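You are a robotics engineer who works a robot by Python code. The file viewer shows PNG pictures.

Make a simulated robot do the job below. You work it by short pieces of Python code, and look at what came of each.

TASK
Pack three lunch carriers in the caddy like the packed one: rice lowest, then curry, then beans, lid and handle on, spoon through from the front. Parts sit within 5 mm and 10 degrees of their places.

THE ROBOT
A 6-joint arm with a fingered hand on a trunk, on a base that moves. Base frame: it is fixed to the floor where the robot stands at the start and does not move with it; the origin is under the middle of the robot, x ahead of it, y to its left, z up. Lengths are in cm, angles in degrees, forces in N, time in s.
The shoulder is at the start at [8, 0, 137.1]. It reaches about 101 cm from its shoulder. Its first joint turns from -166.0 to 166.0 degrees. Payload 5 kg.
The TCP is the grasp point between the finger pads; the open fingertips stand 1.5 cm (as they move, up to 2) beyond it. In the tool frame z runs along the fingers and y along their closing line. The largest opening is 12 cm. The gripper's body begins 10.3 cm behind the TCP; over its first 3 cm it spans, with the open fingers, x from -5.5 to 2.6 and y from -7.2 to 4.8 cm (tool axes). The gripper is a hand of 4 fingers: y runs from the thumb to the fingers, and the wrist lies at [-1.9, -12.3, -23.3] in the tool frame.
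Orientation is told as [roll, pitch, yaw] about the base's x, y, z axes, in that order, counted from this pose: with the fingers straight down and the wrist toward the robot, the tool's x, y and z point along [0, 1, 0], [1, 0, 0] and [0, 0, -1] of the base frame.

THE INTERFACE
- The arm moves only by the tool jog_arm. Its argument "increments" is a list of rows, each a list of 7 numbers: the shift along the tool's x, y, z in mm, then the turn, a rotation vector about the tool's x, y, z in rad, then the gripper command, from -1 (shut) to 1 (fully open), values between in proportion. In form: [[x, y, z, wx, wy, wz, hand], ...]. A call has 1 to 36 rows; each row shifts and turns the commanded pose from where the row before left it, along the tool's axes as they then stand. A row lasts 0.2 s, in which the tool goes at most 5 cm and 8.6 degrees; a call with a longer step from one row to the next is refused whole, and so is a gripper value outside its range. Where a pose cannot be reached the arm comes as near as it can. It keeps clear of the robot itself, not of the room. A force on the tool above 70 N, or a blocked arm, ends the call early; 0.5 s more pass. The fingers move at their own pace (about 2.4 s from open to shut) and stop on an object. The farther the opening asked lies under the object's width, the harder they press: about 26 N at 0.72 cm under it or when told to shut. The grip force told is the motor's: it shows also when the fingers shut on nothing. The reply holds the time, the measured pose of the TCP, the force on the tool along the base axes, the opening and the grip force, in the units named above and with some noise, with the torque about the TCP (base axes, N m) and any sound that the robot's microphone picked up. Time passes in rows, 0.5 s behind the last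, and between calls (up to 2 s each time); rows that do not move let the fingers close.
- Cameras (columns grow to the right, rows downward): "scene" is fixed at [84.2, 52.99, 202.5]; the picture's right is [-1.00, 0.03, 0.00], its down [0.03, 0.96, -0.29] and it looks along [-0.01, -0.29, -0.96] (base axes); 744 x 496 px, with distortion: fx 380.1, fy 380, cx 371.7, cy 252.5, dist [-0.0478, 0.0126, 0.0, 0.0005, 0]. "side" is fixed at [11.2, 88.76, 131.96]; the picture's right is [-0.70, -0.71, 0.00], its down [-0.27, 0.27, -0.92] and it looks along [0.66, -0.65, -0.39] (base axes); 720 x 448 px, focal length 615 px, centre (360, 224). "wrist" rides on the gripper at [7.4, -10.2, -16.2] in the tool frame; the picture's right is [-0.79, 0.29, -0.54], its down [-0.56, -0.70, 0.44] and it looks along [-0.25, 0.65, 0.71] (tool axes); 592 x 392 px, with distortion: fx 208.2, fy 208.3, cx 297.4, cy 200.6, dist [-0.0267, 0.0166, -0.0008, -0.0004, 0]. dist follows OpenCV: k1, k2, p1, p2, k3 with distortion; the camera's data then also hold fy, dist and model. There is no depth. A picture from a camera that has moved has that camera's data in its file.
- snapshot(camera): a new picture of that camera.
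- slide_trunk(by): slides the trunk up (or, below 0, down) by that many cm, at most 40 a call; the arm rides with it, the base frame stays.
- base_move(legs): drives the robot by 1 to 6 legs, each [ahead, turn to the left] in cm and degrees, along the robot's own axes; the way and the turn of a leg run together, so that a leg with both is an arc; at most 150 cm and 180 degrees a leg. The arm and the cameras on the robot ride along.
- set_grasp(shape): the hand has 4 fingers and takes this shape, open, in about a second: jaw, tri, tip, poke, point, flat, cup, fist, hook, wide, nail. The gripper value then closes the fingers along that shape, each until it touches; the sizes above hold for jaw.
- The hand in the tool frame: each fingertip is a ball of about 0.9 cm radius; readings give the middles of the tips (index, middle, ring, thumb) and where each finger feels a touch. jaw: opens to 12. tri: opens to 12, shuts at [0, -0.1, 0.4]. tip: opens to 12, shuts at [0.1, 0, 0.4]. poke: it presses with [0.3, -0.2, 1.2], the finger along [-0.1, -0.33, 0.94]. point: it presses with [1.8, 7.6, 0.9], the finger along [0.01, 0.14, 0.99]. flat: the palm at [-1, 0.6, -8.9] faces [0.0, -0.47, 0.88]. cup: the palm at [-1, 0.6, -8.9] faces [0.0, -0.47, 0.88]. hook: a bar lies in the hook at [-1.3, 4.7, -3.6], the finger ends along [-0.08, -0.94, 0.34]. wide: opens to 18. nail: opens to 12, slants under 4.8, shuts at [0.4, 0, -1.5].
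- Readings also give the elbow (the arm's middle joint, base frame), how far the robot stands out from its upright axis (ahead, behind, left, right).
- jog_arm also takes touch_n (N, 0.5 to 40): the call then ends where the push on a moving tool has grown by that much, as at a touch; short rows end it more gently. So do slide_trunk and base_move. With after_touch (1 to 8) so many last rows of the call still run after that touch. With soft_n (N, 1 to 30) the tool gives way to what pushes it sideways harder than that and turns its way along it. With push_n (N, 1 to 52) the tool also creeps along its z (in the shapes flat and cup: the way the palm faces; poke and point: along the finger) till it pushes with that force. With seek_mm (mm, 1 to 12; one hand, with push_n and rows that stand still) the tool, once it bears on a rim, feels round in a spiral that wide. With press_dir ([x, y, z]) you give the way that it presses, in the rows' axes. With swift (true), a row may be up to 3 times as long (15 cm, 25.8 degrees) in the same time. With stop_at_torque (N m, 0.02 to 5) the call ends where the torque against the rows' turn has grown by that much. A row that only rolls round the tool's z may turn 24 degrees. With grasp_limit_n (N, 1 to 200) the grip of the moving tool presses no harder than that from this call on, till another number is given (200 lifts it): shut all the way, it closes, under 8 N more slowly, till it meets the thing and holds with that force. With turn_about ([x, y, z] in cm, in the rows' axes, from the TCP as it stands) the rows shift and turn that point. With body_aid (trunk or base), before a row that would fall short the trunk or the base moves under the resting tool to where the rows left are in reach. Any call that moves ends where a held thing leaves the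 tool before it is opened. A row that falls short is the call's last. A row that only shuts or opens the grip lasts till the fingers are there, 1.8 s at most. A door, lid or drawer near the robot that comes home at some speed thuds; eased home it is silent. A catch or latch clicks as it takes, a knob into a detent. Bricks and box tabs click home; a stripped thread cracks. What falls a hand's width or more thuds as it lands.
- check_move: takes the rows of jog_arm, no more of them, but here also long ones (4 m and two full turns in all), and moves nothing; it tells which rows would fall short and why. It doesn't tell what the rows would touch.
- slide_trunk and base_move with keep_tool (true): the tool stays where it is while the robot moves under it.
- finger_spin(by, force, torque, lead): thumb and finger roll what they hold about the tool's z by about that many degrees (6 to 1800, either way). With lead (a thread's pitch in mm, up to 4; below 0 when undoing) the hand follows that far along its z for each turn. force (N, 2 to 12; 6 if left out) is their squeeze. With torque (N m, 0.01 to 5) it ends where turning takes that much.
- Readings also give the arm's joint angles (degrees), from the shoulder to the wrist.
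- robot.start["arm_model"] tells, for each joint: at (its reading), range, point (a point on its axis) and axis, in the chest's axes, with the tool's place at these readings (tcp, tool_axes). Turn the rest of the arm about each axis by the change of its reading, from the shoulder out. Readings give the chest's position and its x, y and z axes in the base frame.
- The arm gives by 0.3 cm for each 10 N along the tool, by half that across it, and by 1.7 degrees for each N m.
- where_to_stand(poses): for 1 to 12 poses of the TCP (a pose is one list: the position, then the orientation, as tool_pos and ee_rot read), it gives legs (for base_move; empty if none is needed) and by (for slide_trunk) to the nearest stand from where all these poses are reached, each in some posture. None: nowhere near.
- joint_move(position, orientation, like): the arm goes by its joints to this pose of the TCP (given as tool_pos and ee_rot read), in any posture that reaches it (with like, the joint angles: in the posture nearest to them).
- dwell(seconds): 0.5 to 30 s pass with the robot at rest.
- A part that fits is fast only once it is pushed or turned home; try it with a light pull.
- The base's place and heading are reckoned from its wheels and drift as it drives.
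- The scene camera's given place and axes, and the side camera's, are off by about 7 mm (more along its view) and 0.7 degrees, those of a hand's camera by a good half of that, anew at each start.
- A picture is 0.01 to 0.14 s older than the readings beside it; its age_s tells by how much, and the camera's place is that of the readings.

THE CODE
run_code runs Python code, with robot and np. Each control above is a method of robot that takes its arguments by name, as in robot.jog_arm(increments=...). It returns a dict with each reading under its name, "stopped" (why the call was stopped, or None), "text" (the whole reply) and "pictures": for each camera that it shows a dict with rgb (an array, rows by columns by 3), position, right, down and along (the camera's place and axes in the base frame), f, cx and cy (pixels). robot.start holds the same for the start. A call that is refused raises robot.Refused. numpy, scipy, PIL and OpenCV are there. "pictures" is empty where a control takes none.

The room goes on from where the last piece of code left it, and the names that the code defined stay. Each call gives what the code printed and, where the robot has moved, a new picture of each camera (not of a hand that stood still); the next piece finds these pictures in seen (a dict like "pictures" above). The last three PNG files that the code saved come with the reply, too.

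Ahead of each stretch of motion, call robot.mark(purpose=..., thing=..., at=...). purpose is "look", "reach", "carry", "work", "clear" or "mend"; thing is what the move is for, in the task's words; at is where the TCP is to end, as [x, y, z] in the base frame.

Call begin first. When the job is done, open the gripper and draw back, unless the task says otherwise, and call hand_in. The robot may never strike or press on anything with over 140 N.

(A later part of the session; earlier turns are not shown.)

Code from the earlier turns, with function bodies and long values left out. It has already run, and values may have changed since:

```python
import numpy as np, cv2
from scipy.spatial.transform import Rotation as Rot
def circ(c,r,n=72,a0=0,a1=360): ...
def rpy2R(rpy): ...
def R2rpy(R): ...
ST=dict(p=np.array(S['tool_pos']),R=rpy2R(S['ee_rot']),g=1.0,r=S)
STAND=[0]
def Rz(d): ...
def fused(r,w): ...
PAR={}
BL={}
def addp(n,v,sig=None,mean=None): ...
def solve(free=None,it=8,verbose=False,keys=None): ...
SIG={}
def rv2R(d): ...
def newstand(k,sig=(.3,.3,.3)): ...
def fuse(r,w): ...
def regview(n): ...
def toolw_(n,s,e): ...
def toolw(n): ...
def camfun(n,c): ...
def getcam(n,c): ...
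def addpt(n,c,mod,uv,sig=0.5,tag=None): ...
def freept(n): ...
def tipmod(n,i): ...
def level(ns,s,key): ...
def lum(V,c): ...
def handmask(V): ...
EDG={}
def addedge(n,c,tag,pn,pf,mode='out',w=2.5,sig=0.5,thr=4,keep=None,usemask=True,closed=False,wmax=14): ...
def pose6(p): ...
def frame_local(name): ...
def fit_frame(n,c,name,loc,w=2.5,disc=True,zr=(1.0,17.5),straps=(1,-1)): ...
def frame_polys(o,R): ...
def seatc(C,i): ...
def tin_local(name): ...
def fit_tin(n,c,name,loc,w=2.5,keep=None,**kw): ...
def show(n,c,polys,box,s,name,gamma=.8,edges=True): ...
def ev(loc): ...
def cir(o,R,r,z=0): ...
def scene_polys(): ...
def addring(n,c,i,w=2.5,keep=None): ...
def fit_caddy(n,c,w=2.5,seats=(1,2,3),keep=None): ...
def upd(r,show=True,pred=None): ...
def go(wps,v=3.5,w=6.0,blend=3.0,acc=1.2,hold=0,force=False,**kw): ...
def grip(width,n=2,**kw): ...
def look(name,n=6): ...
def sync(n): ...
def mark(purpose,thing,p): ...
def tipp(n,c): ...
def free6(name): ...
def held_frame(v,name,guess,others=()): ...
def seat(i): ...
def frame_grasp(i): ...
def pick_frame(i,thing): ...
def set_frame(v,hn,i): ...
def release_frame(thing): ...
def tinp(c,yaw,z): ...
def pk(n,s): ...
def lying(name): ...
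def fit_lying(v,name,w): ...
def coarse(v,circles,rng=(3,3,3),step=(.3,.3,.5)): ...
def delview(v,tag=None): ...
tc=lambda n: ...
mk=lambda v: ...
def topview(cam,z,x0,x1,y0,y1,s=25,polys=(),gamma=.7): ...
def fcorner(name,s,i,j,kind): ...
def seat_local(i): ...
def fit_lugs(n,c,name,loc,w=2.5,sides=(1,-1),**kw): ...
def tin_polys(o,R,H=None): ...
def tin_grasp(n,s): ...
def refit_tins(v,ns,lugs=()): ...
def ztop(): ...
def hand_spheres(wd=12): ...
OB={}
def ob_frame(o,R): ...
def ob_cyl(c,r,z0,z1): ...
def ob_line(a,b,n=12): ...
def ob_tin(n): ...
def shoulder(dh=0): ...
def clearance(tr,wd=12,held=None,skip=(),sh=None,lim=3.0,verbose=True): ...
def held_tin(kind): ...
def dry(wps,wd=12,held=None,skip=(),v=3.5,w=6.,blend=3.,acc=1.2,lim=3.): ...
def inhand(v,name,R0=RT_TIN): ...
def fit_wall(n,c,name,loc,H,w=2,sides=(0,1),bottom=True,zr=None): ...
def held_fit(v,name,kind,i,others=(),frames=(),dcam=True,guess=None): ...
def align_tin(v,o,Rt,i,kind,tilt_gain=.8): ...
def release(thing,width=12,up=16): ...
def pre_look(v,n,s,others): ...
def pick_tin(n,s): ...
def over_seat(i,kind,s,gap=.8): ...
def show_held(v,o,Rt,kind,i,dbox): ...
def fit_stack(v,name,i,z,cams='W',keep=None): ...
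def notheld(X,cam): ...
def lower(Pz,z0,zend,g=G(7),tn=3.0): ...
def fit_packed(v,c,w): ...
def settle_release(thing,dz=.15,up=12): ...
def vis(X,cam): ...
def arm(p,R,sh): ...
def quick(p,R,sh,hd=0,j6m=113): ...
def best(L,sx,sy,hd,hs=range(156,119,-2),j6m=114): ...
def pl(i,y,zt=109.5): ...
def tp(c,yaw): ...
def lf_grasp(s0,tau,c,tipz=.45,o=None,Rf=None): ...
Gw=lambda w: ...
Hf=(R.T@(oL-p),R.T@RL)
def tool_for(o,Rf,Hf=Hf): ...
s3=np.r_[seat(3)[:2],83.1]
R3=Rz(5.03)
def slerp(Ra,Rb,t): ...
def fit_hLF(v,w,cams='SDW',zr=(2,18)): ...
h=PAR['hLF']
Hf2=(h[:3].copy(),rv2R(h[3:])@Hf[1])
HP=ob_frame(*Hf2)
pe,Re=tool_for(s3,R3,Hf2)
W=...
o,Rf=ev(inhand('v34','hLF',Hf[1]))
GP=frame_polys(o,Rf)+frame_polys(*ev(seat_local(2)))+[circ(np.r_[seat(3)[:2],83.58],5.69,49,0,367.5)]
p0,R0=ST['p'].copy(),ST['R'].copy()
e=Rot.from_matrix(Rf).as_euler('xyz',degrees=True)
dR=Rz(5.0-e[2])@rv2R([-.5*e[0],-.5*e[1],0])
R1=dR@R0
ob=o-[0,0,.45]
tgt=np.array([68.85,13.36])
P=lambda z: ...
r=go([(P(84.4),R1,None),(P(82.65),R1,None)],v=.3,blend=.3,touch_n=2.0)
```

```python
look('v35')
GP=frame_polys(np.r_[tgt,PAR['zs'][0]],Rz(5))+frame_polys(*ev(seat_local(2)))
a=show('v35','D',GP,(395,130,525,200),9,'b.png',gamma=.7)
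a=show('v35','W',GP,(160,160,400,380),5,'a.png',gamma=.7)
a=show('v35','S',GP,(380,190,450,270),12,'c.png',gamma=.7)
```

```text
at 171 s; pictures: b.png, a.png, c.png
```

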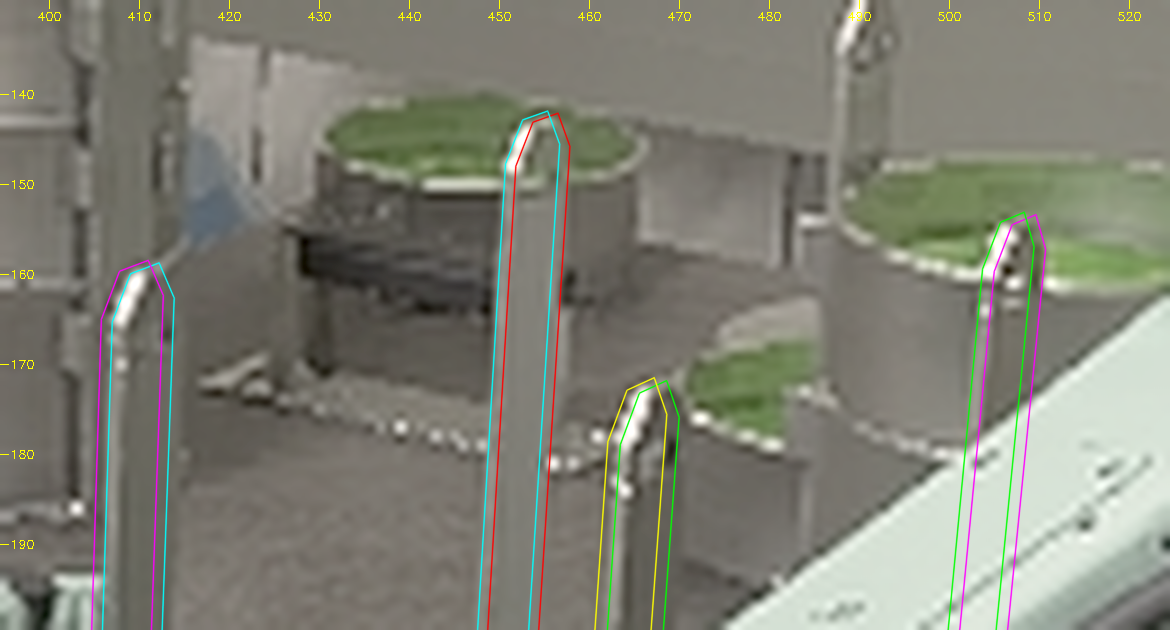

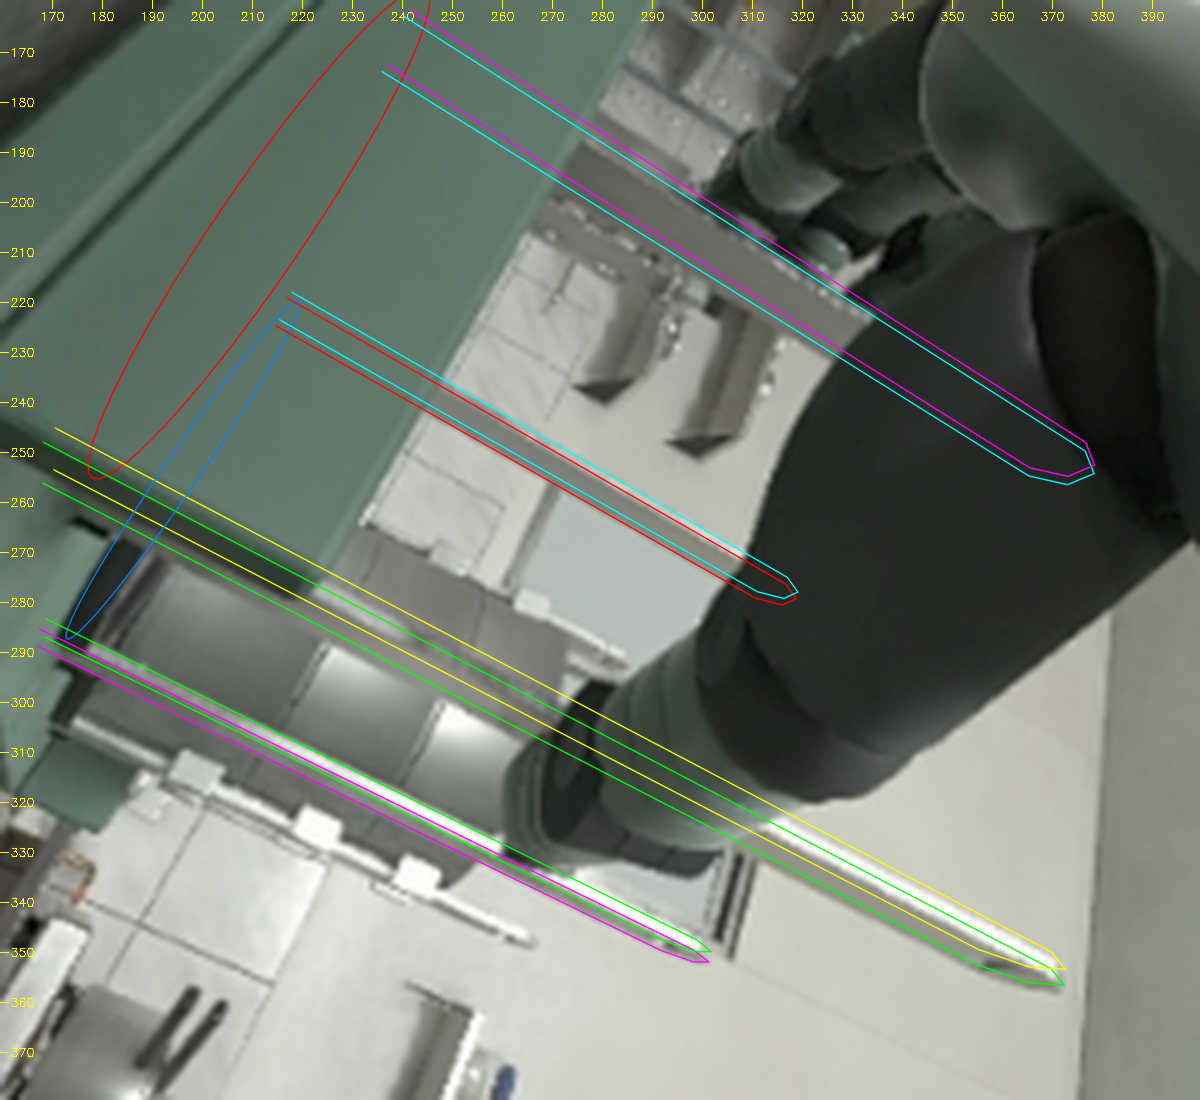

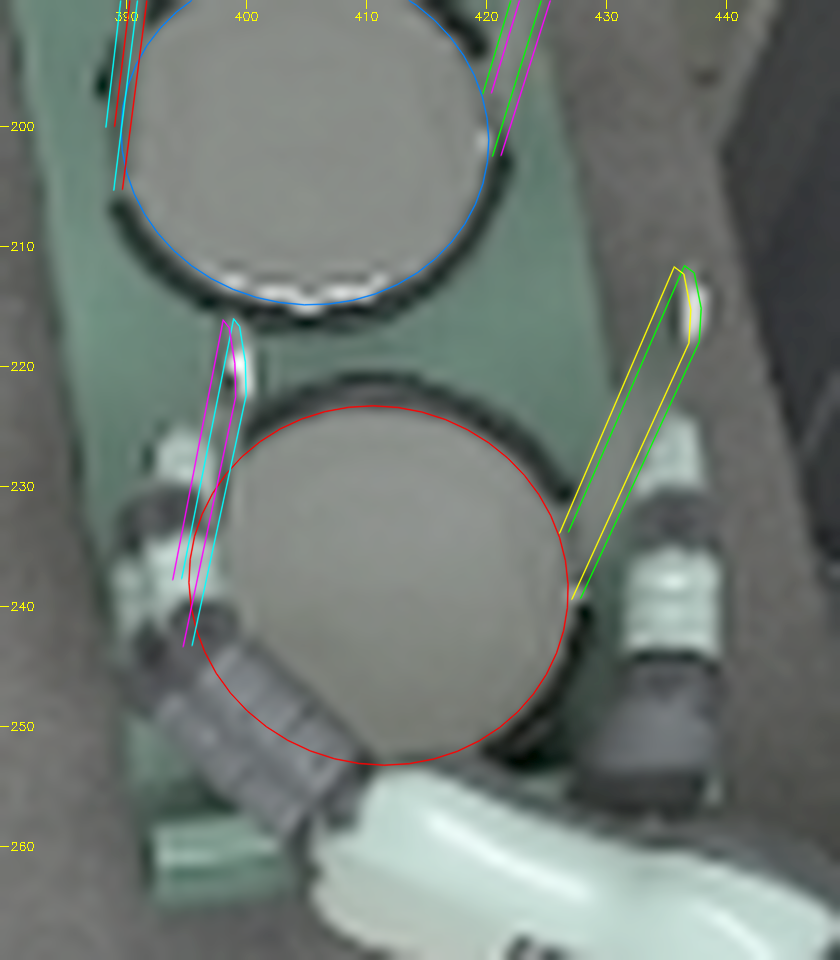

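```python
mark('clear','carrier frame',ST['p']+[0,8,8])
g=Gw(15.5); r=robot.jog_arm(increments=[[0,0,0,0,0,0,g]]*2); ST['g']=g; upd(r,pred=(ST['p'],ST['R'])); print(r['fingertips'],'free','touch:' not in r['text'])
look('v36')
addp('G3',[68.85,13.36,5.0],[.3,.3,3])
for w in (2.5,1.5):
    fit_frame('v36','W','G3',seat_local(3),w,disc=False,zr=(5,18)); fit_frame('v36','S','G3',seat_local(3),w); solve(['G3','n_v36'],it=3)
print(PAR['G3'],SIG['G3'])
OB.pop('LF',None); OB['G3']=ob_frame(*ev(seat_local(3)))
GP=frame_polys(*ev(seat_local(3)))+frame_polys(*ev(seat_local(2)))
a=show('v36','D',GP,(395,130,525,200),9,'b.png',gamma=.7)
a=show('v36','W',GP,(160,160,400,380),5,'a.png',gamma=.7)
```

```text
t 172.8 stop None p [68.81 13.84 92.28] rpy [-84.7    1.15   5.45] F [-0.8, -0.2, 0.2] M [0.03, -0.02, 0.01] w 15.46 gf 0.0 q [2.2, -4.6, 0.0, 68.7, -72.3, -112.4, 32.9] h 155.82
    mean force: [0.22, 0.44, -0.12]
[[0.79, 8.63, -0.76], [-1.42, 8.6, -0.75], [-3.6, 8.67, -1.05], [-0.02, -8.66, -0.84]] free True
[68.74 13.37  3.79] [0.06 0.06 0.73]
at 173 s; pictures: scene, wrist, side, b.png, a.png
```

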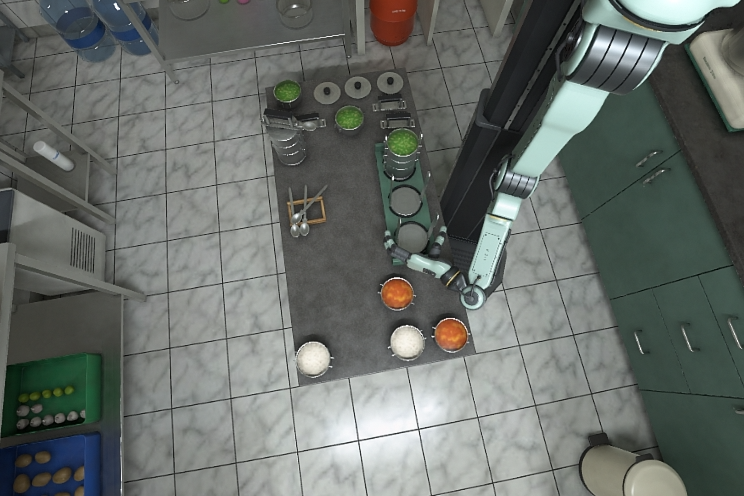

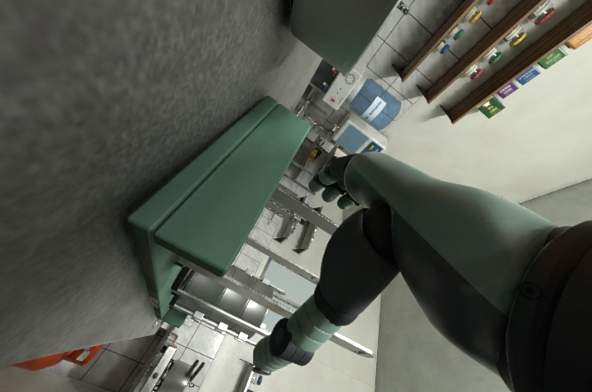

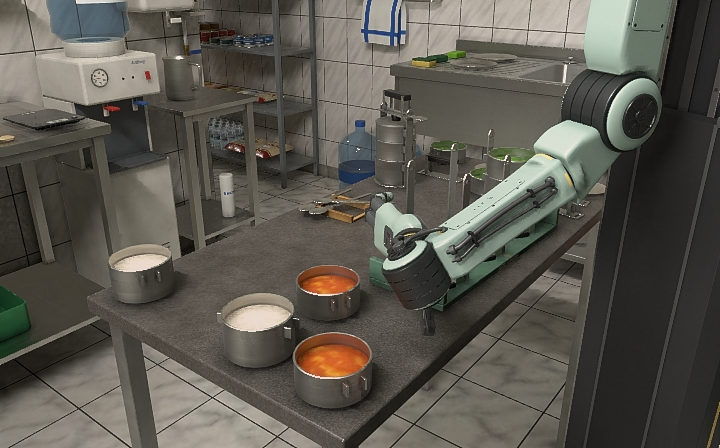

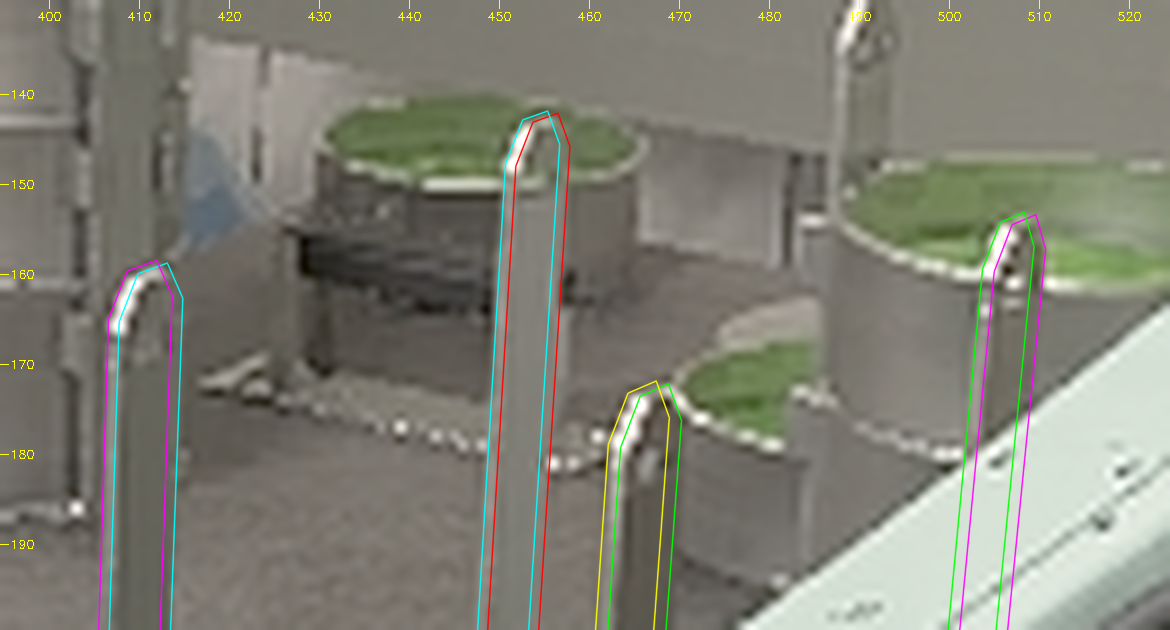

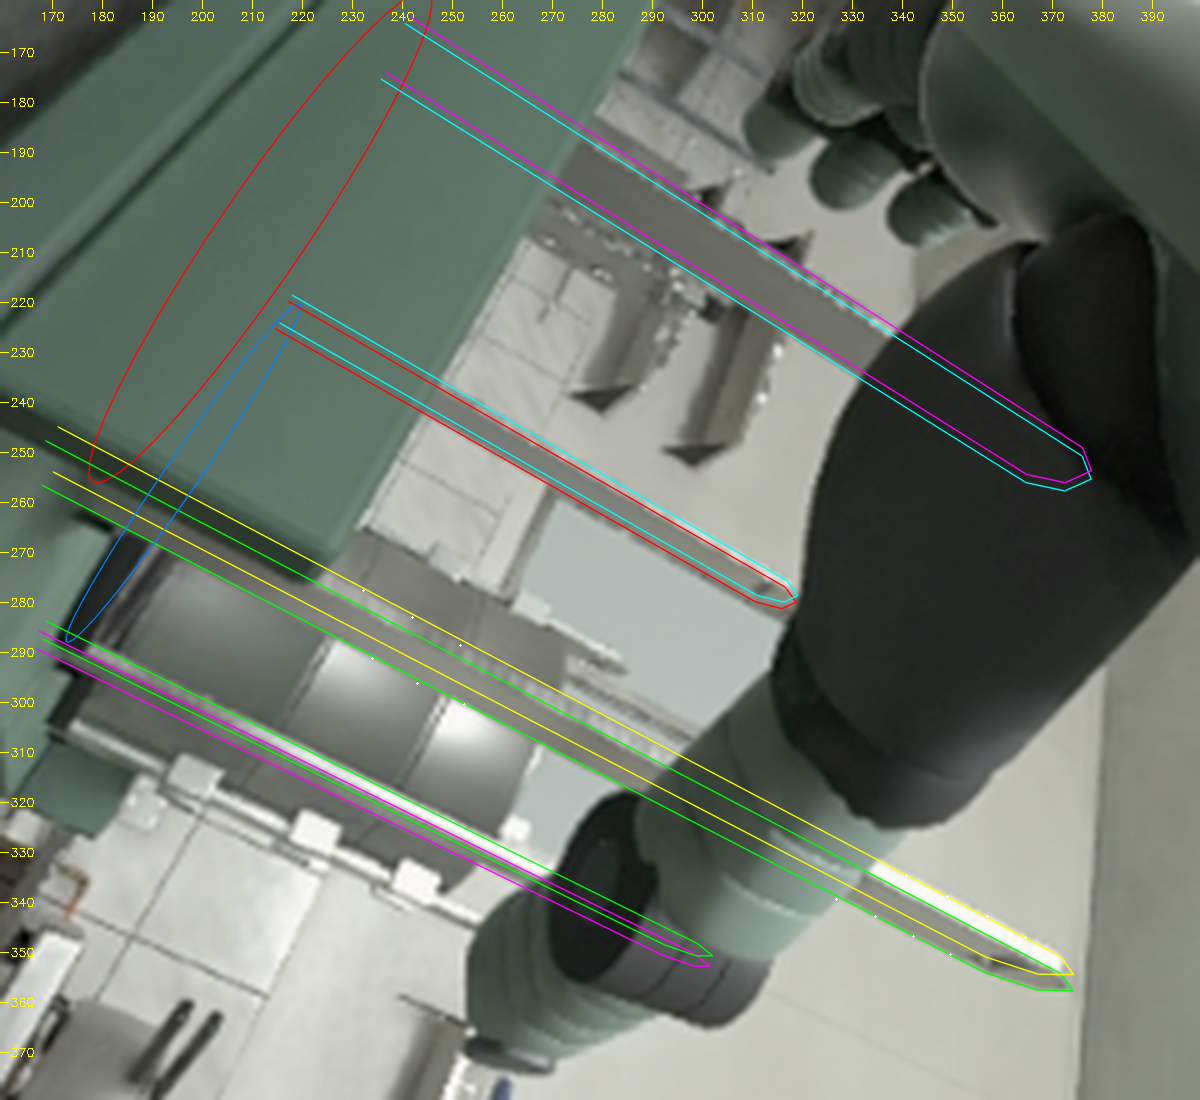

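```python
sync('v36'); p0,R0=ST['p'].copy(),ST['R'].copy()
pg,Rg=tin_grasp('R3',90); print(pg,R2rpy(Rg))
for h in (156,152,150,148,146): print(h,quick(pg,Rg,shoulder()[0]*[1,1,0]+[0,0,h-.2],72.7),quick(pg+[0,0,4.5],Rg,shoulder()[0]*[1,1,0]+[0,0,h-.2],72.7))
W=[(p0+[-.2,3,1.2],rpy2R([-74,0,5.4]),Gw(15.5)),(p0+[0,7,4],rpy2R([-58,0,7]),Gw(15.5)),([80,29,101],rpy2R([-25,0,35]),Gw(14)),(pg+[0,0,12.5],Rg,Gw(13))]
tr=dry(W,15,v=4,w=7.5)
```

```text
[99.21 50.5  87.3 ] [ 0.    0.   79.48]
156 None None
152 None (np.float64(61.463360776079895), np.float64(45.326334632252845), np.float64(72.3588812122281), np.float64(123.04556954803698))
150 (np.float64(56.110339745781566), np.float64(47.537813314387975), np.float64(73.65855552408507), np.float64(122.18927366012989)) (np.float64(65.10822933381941), np.float64(44.34043397580128), np.float64(71.36517078377818), np.float64(120.54939892593592))
148 (np.float64(60.4823329870085), np.float64(45.66071025983244), np.float64(72.61379147660047), np.float64(119.21579035626797)) (np.float64(68.43338361688052), np.float64(43.77494577246502), np.float64(70.41425645215831), np.float64(118.26870677159516))
146 (np.float64(64.23233201606362), np.float64(44.54150366651445), np.float64(71.60965453987126), np.float64(116.64989225699732)) (np.float64(71.5360024061389), np.float64(43.520423049137655), np.float64(69.507894676956), np.float64(116.14330610319439))
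rows 21 j6 max 112 (row 1) reach max 70.4 al min -6 | {('tip', 'G3'): (2.0, 0), ('fing', 'G3'): (2.0, 0), ('thumb', 'G3'): (1.7, 0), ('cam', 'table'): (2.7, 0)}
   every row is in reach
at 173 s; pictures: scene, wrist, side
```

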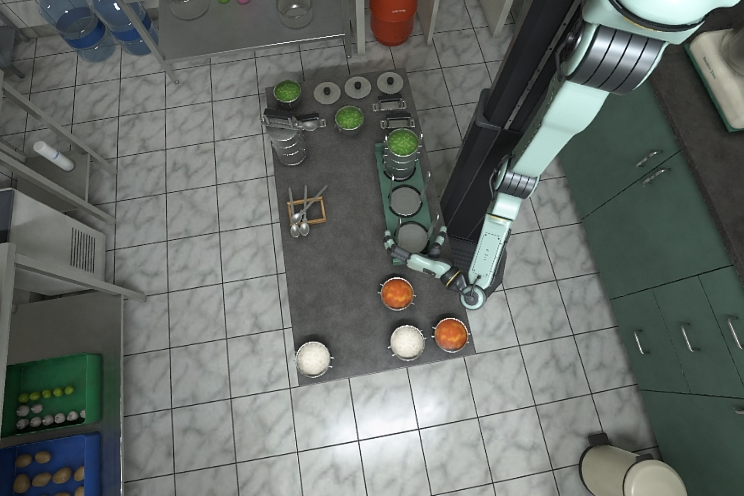

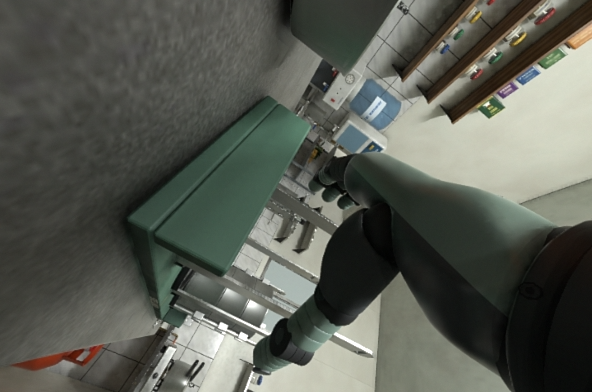

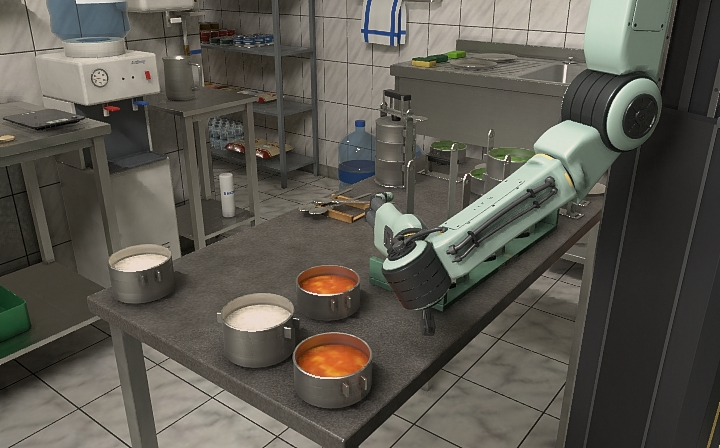

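```python
mark('reach','rice tin',pg)
r=go(W,v=4,w=7.5)
r=robot.set_grasp(shape='jaw'); ST['g']=1; upd(r,pred=(ST['p'],ST['R']))
pp=ST['p'].copy(); r=robot.slide_trunk(by=-8); upd(r,pred=(pp+[0,0,-8],ST['R']))
pre_look('v37','R3',90,())
for w in (2,1.5):
    for c in 'SD': fit_frame('v37',c,'G3',seat_local(3),w)
    solve(['G3'],it=3)
print(PAR['G3'],SIG['G3'])
GP=frame_polys(*ev(seat_local(3)))+frame_polys(*ev(seat_local(2)))
a=show('v37','D',GP,(380,130,530,300),6,'b.png',gamma=.7)
```

```text
t 177.5 stop None p [99.32 50.56 99.88] rpy [ 0.06 -0.   79.41] F [0.4, -0.9, -0.2] M [-0.01, 0.05, 0.01] w 13.14 gf 0.1 q [43.6, 38.6, 0.0, 52.5, 29.9, -68.4, -55.8] h 155.82
t 178.4 stop None p [99.36 50.6  99.91] rpy [ 0.08 -0.   79.35] F [-0.4, 0.1, -0.2] M [0.03, 0.05, -0.01] w 11.8 gf 0.1 q [43.6, 38.5, 0.0, 52.6, 29.9, -68.4, -55.7] h 155.82
t 179.9 stop None p [99.37 50.59 91.96] rpy [ 0.09 -0.02 79.35] F [-0.2, -0.6, -0.1] M [0.01, 0.03, 0.03] w 11.36 gf 0.0 q [43.6, 38.4, 0.0, 52.6, 29.9, -68.2, -55.8] h 148.06
R3 [100.58  50.56 -10.67] n [-0.07 -0.08 -0.07 -0.02 -0.    0.01] st [0.07 0.19 1.63] at [99.31 50.51 91.91] goal [99.2  50.51 87.3 ]
[68.74 13.32  3.95] [0.02 0.03 0.25]
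at 181 s; pictures: scene, wrist, side, a.png, b.png
```

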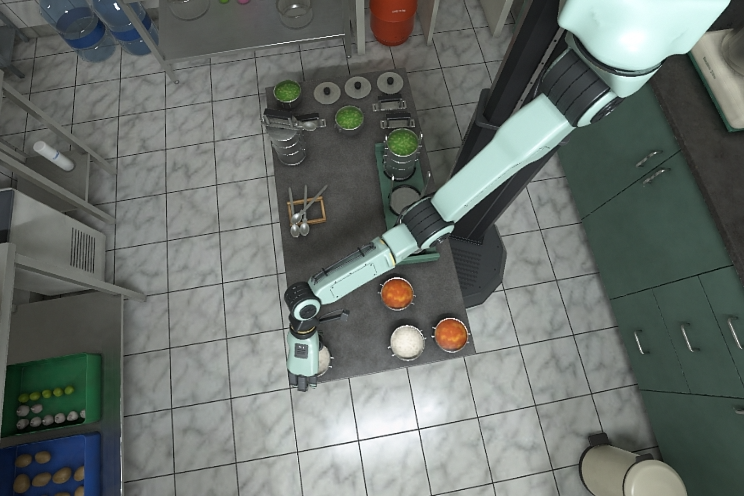

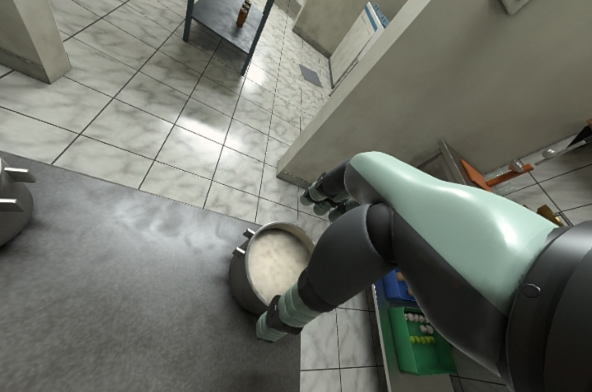

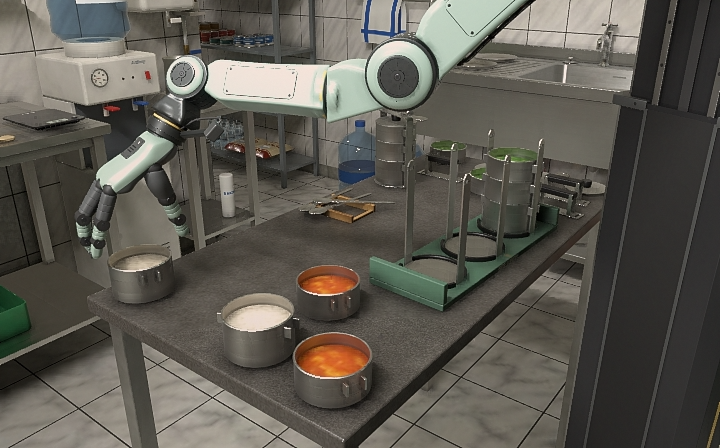

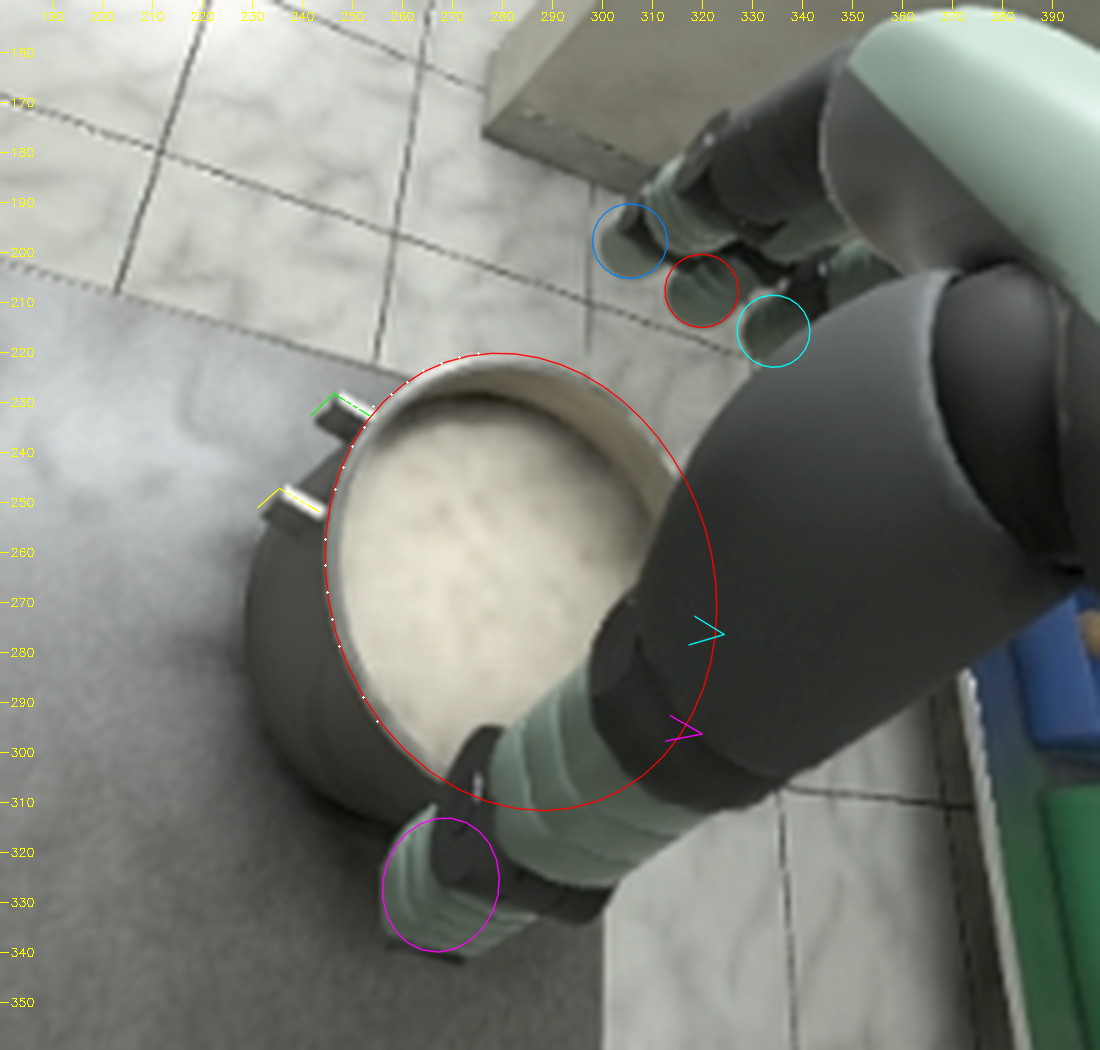

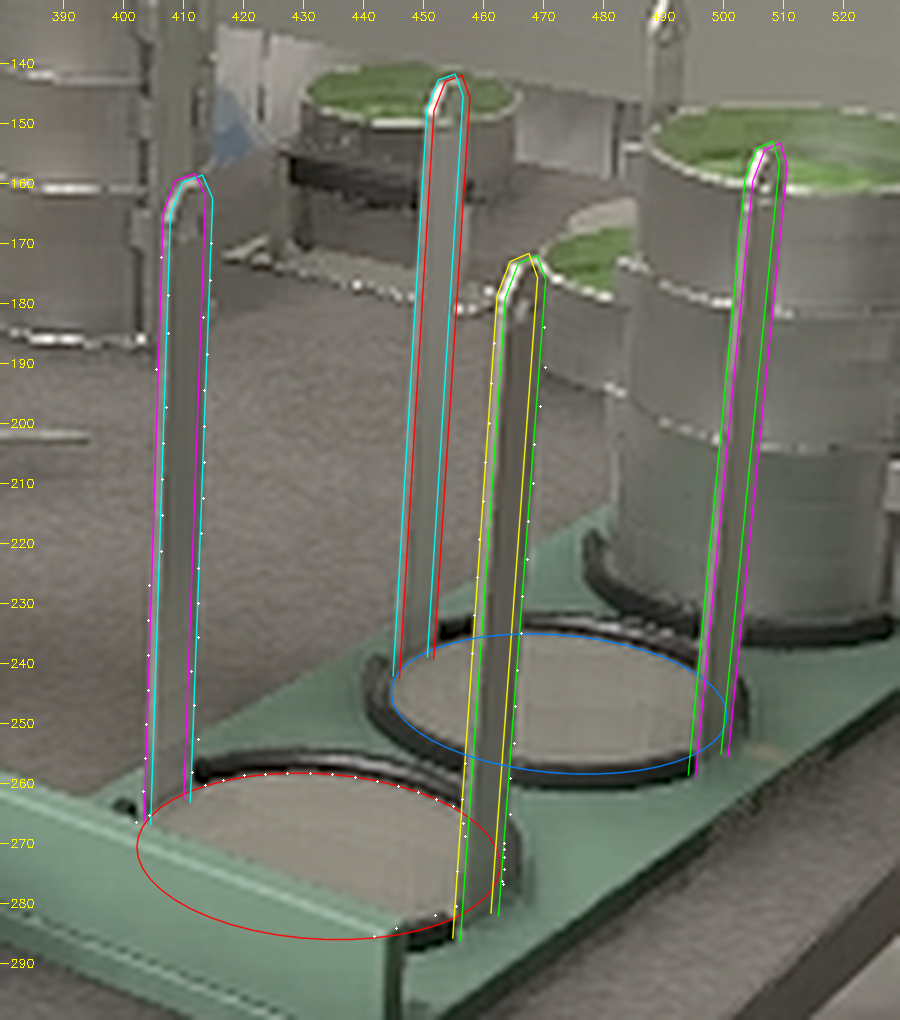

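```python
print(ST['r']['fingertips']); OB['G3']=ob_frame(*ev(seat_local(3)))
pick_tin('R3',90)
print(ST['r']['text'])
# stand M: shoulder after backing 20 cm
sh,hd=shoulder(); u=np.array([np.cos(np.radians(hd)),np.sin(np.radians(hd)),0])
for back in (18,20,22,24):
    s=sh-back*u; print(back,s[:2],'seat3',best(pl(3,94,110.5),s[0],s[1],hd,hs=[156]),'| R2',best(pk('R2',90),s[0],s[1],hd),'| C2',best(pk('C2',90),s[0],s[1],hd),'| seat2',best(pl(2,93.4,110.5),s[0],s[1],hd,hs=[156]))
```

```text
[[0.83, 6.9, 0.41], [-1.38, 6.89, 0.34], [-3.52, 7.0, 0.12], [0.0, -7.01, 0.23]]
t 185.5 stop None p [99.29 50.55 87.27] rpy [ 0.07 -0.01 79.34] F [-0.5, -0.5, -1.0] M [0.01, 0.0, -0.02] w 11.36 gf 0.1 q [43.6, 40.5, 0.0, 40.7, 32.4, -59.9, -61.4] h 148.05
t 187.2 stop None p [99.35 50.56 87.27] rpy [ 0.09  0.04 79.34] F [0.1, -0.9, 0.0] M [-0.12, 0.01, 0.01] w 8.96 gf 25.8 q [43.6, 40.7, 0.0, 40.5, 32.3, -59.9, -61.4] h 148.05
    mean force: [-0.27, -0.49, 0.41] | touch: [[0.7, 4.78, 0.62], [-1.3, 5.21, 0.49], [-3.42, 4.63, 0.03], [-0.17, -4.59, 0.46]]
   tips [[0.83, 5.36, 0.37], [-1.48, 5.76, 0.48], [-3.64, 5.27, -0.01], [0.09, -5.28, 0.4]]
time: 187.2
tool_pos: [100.69, 48.7, 87.28]
ee_rot: [0.2, 0.1, 77.7]
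ft_force: [0.1, -0.9, 0.0]
mean force: [-0.27, -0.49, 0.41]
moment: [-0.12, 0.01, 0.01]
gripper_width: 8.96
gripper_force: 25.8
shape: jaw
fingertips: [[0.83, 5.36, 0.37], [-1.48, 5.76, 0.48], [-3.64, 5.27, -0.01], [0.09, -5.28, 0.4]]
touch: [[0.7, 4.78, 0.62], [-1.3, 5.21, 0.49], [-3.42, 4.63, 0.03], [-0.17, -4.59, 0.46]]
joint angles: [43.6, 40.7, 0.0, 40.5, 32.3, -59.9, -61.4]
elbow: [70.75, 21.07, 120.06]
joints allow a turn about the tool's z of: [110.0, -10.0]
trunk travel left (down, up): [-75.8, 8.2]
robot x, y, heading: [42.35, 0.03, 71.0]
stands out: [74.3, 29.6, 33.8, 49.0]
chest position: [42.1, -0.05, 148.05]
chest axes: [[0.3238, 0.9461, 0.0], [-0.9461, 0.3238, 0.0002], [0.0002, 0.0, 1.0]]
18 [39.2 -9.4] seat3 h156 j6 113 d54 al-2 | R2 h152 j6 71 d73 al41 | C2 h156 j6 57 d64 al14 | seat2 None
20 [ 38.61 -11.31] seat3 h156 j6 111 d55 al-0 | R2 h150 j6 71 d73 al44 | C2 h156 j6 56 d65 al16 | seat2 None
22 [ 38.01 -13.22] seat3 h156 j6 110 d56 al2 | R2 h146 j6 74 d73 al47 | C2 h156 j6 55 d66 al19 | seat2 None
24 [ 37.42 -15.13] seat3 h156 j6 109 d57 al4 | R2 h142 j6 77 d73 al50 | C2 h156 j6 54 d68 al22 | seat2 None
at 187 s; pictures: scene, wrist, side
```

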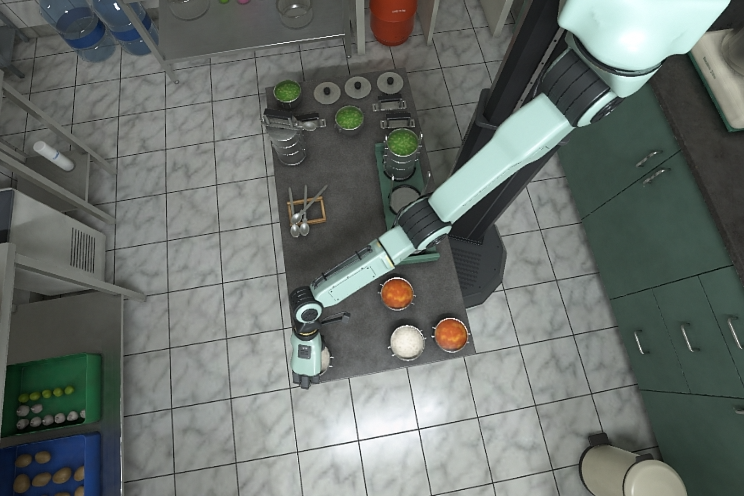

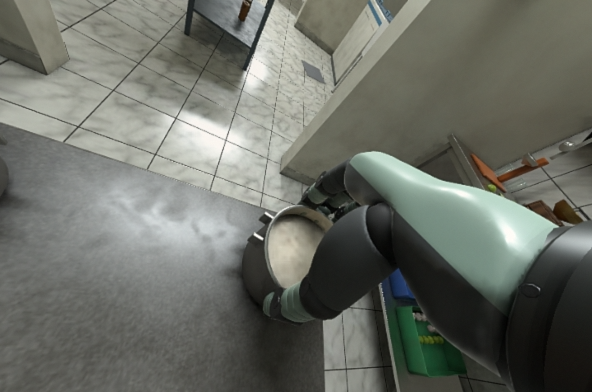

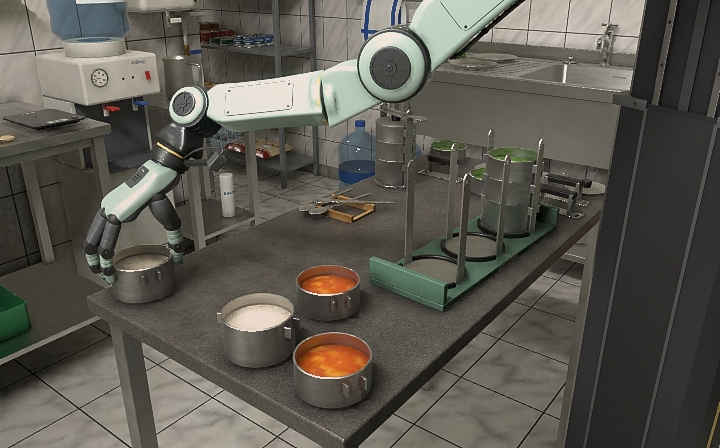

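```python
ps,Rs=over_seat(3,'R',90)
mark('carry','rice tin',np.r_[ps[:2],89.2])
pp=ST['p'].copy(); r=robot.slide_trunk(by=7.9); upd(r,pred=(pp+[0,0,7.9],ST['R']))
r=robot.base_move(legs=[[-20,0]]); STAND[0]=3; ST['r']=r; newstand(3); upd(r)
print(r['text'])
look('v38')
TP=sum([tin_polys(*ev(tin_local(k))) for k in ('R2','C2','C3')],[])
show('v38','W',TP+tipp('v38','W'),(0,0,400,392),3,'a.png')
```

```text
t 188.8 stop None p [99.41 50.55 95.07] rpy [ 0.12  0.02 79.32] F [-0.8, -0.5, -4.0] M [0.0, 0.05, 0.02] w 8.97 gf 25.4 q [43.6, 40.3, 0.0, 41.4, 32.2, -60.3, -61.1] h 155.59
    touch: [[0.66, 4.82, 0.65], [-1.29, 5.22, 0.5], [-3.35, 4.66, -0.01], [-0.11, -4.7, 0.49]]
t 190.9 stop None p [93.08 31.21 95.17] rpy [ 0.13 -0.08 79.45] F [-0.2, -0.8, -3.7] M [0.01, 0.07, 0.02] w 8.98 gf 25.7 q [43.6, 40.3, 0.0, 41.5, 32.2, -60.4, -61.0] h 155.64
    touch: [[0.7, 4.74, 0.6], [-1.2, 5.18, 0.54], [-3.34, 4.61, -0.01], [-0.05, -4.77, 0.52]]
time: 190.9
tool_pos: [93.85, 29.53, 95.17]
ee_rot: [0.2, -0.1, 77.8]
ft_force: [-0.2, -0.8, -3.7]
moment: [0.01, 0.07, 0.02]
gripper_width: 8.98
gripper_force: 25.7
shape: jaw
fingertips: [[0.83, 5.36, 0.37], [-1.45, 5.81, 0.47], [-3.64, 5.27, -0.01], [0.02, -5.24, 0.38]]
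touch: [[0.7, 4.74, 0.6], [-1.2, 5.18, 0.54], [-3.34, 4.61, -0.01], [-0.05, -4.77, 0.52]]
joint angles: [43.6, 40.3, 0.0, 41.5, 32.2, -60.4, -61.0]
elbow: [64.29, 1.74, 127.05]
trunk travel left (down, up): [-83.6, 0.4]
robot x, y, heading: [35.18, -19.42, 71.5]
stands out: [74.2, 29.6, 33.8, 49.0]
chest position: [35.38, -19.61, 155.64]
chest axes: [[0.3218, 0.9468, 0.0009], [-0.9468, 0.3218, 0.0003], [0.0, -0.001, 1.0]]
at 191 s; pictures: scene, wrist, side, a.png
```

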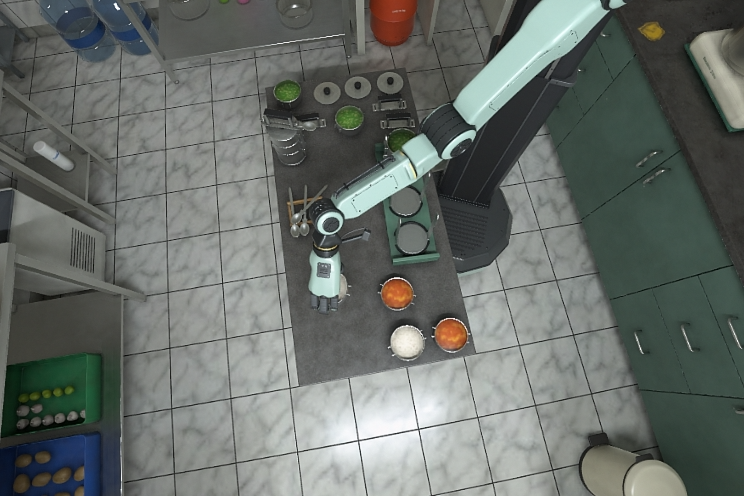

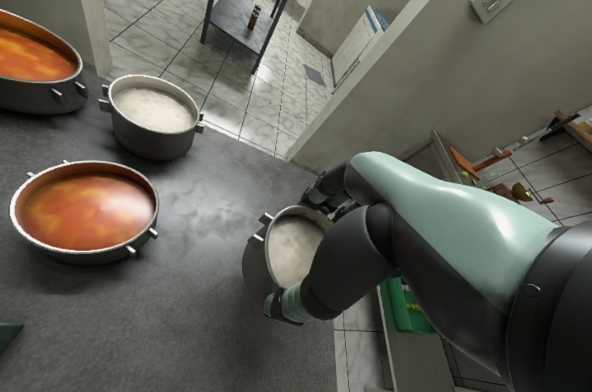

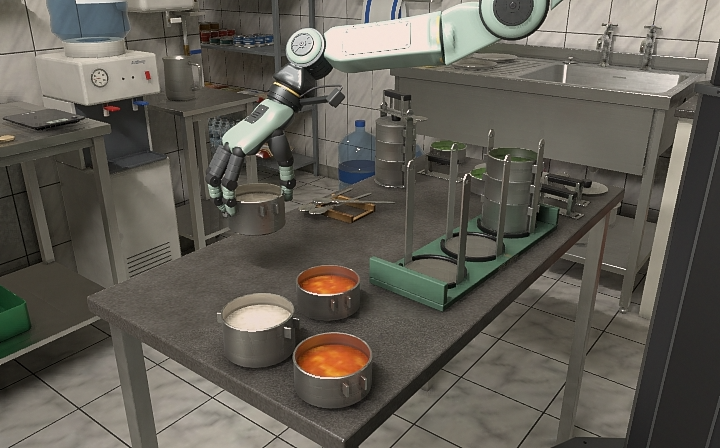

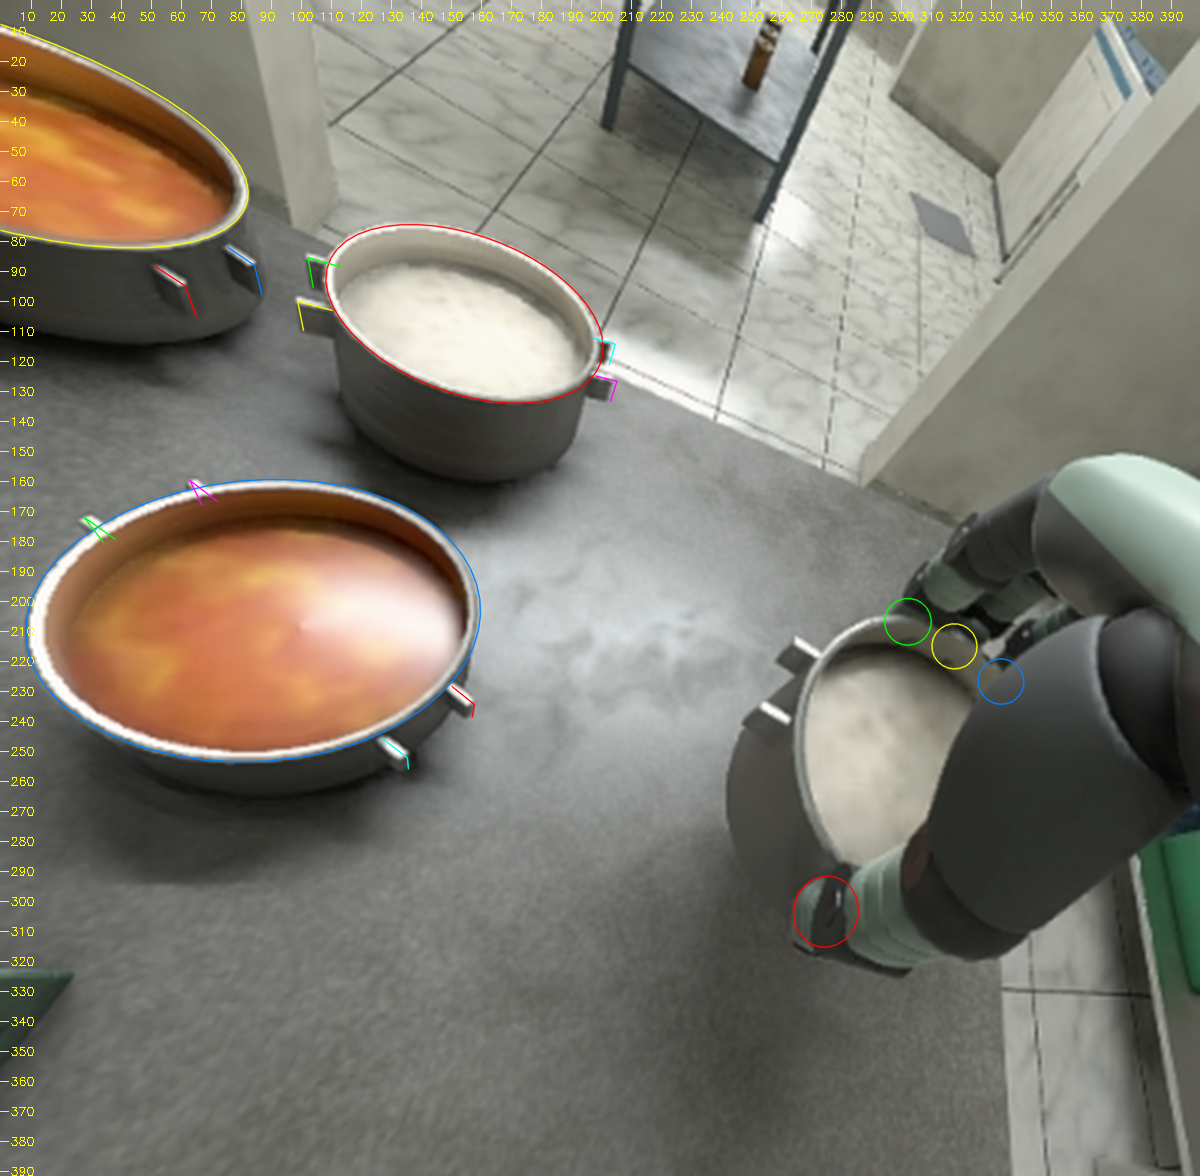

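```python
refit_tins('v38',('R2','C2','C3')); sync('v38'); print(PAR['st3'],SIG['st3'],PAR['n_v38'])
ps,Rs=over_seat(3,'R',90); p0=ST['p'].copy(); print(ps)
W=[(p0+[-6,-4,9],slerp(ST['R'],Rs,.4),None),(ps+[8,5,2.2],Rs,None),(ps+[0,0,1.5],Rs,None),(ps,Rs,None)]
tr=dry(W,10,held_tin('R'),v=3,acc=.5)
```

```text
[0.56 0.01 1.5 ] [0.13 0.12 0.1 ] [-0.   -0.    0.07 -0.04  0.1  -0.02]
[ 67.09  13.16 108.93]
rows 20 j6 max 111 (row 16) reach max 72.4 al min 6 | {('held', 'G3'): (0.9, 19)}
   every row is in reach
at 191 s; pictures: scene, wrist, side
```

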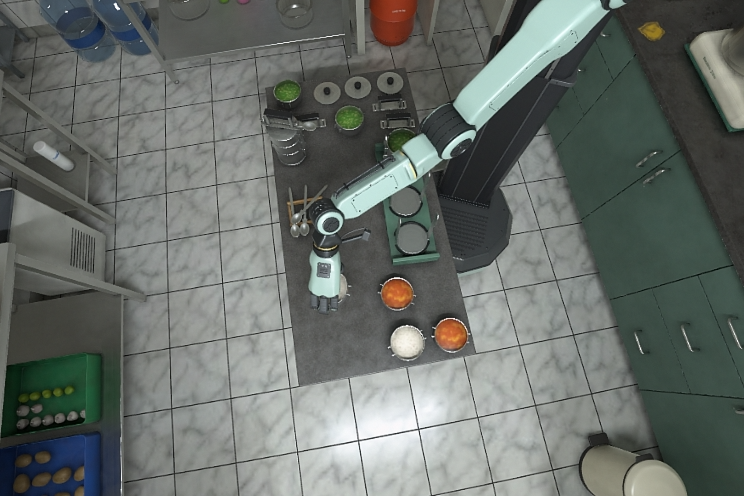

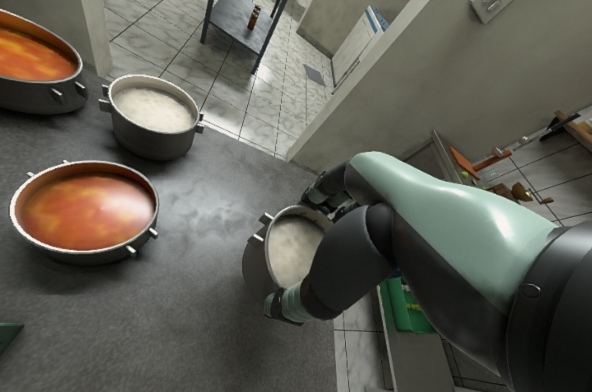

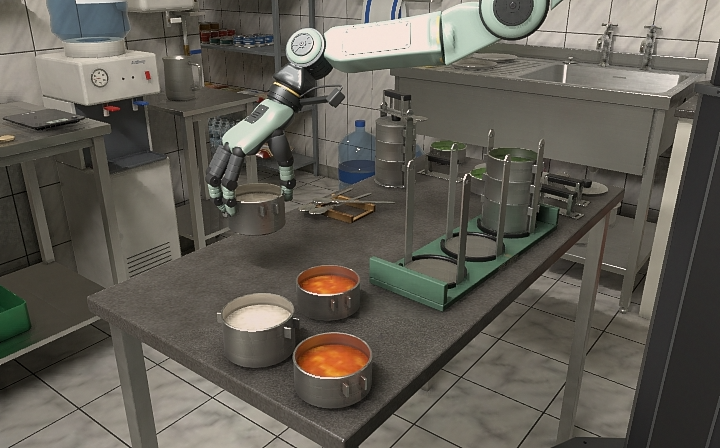

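```python
clearance([(np.r_[ps[:2],z],Rs) for z in (89.1,92,95,100)],12,None,lim=3)
r=go(W,v=3,acc=.5,hold=2)
look('v39'); o,Rt=held_fit('v39','hR3','R',3,('R2','C2','C3'),(),guess=np.r_[-1.5,.15,-.8,0,0,0])
show_held('v39',o,Rt,'R',3,(385,95,495,200))
```

```text
rows 4 j6 max 96 (row 3) reach max 55.1 al min -0 | {('tip', 'walls'): (0.8, 0), ('fing', 'walls'): (2.6, 0), ('thumb', 'G3'): (2.0, 0), ('palm', 'G3'): (1.0, 0)}
t 195.3 stop None p [ 67.14  13.2  108.85] rpy [-0.06 -0.05 93.88] F [-0.2, 0.1, -3.4] M [0.0, 0.06, -0.01] w 8.97 gf 26.2 q [50.7, 0.7, 0.0, 125.7, 37.2, -108.7, -53.9] h 155.64
    mean force: [-0.33, 0.23, -3.99] | touch: [[0.75, 4.84, 0.61], [-1.23, 5.1, 0.53], [-3.4, 4.58, 0.01], [0.04, -4.79, 0.49]]
in hand [-1.42  0.11 -0.66 -0.24  1.74  1.27] [0.02 0.03 0.05 0.3  0.25 0.41] n [ 0.03  0.05 -0.06 -0.1   0.03  0.  ] st3 [0.57 0.   1.51]
rim [ 68.64  13.51 109.37] tilt/yaw [  -0.22   -1.66 -177.44] bottom [ 68.46  13.53 103.12] frame [68.74 13.32  4.04]
at 195 s; pictures: scene, wrist, side, a.png, b.png
```

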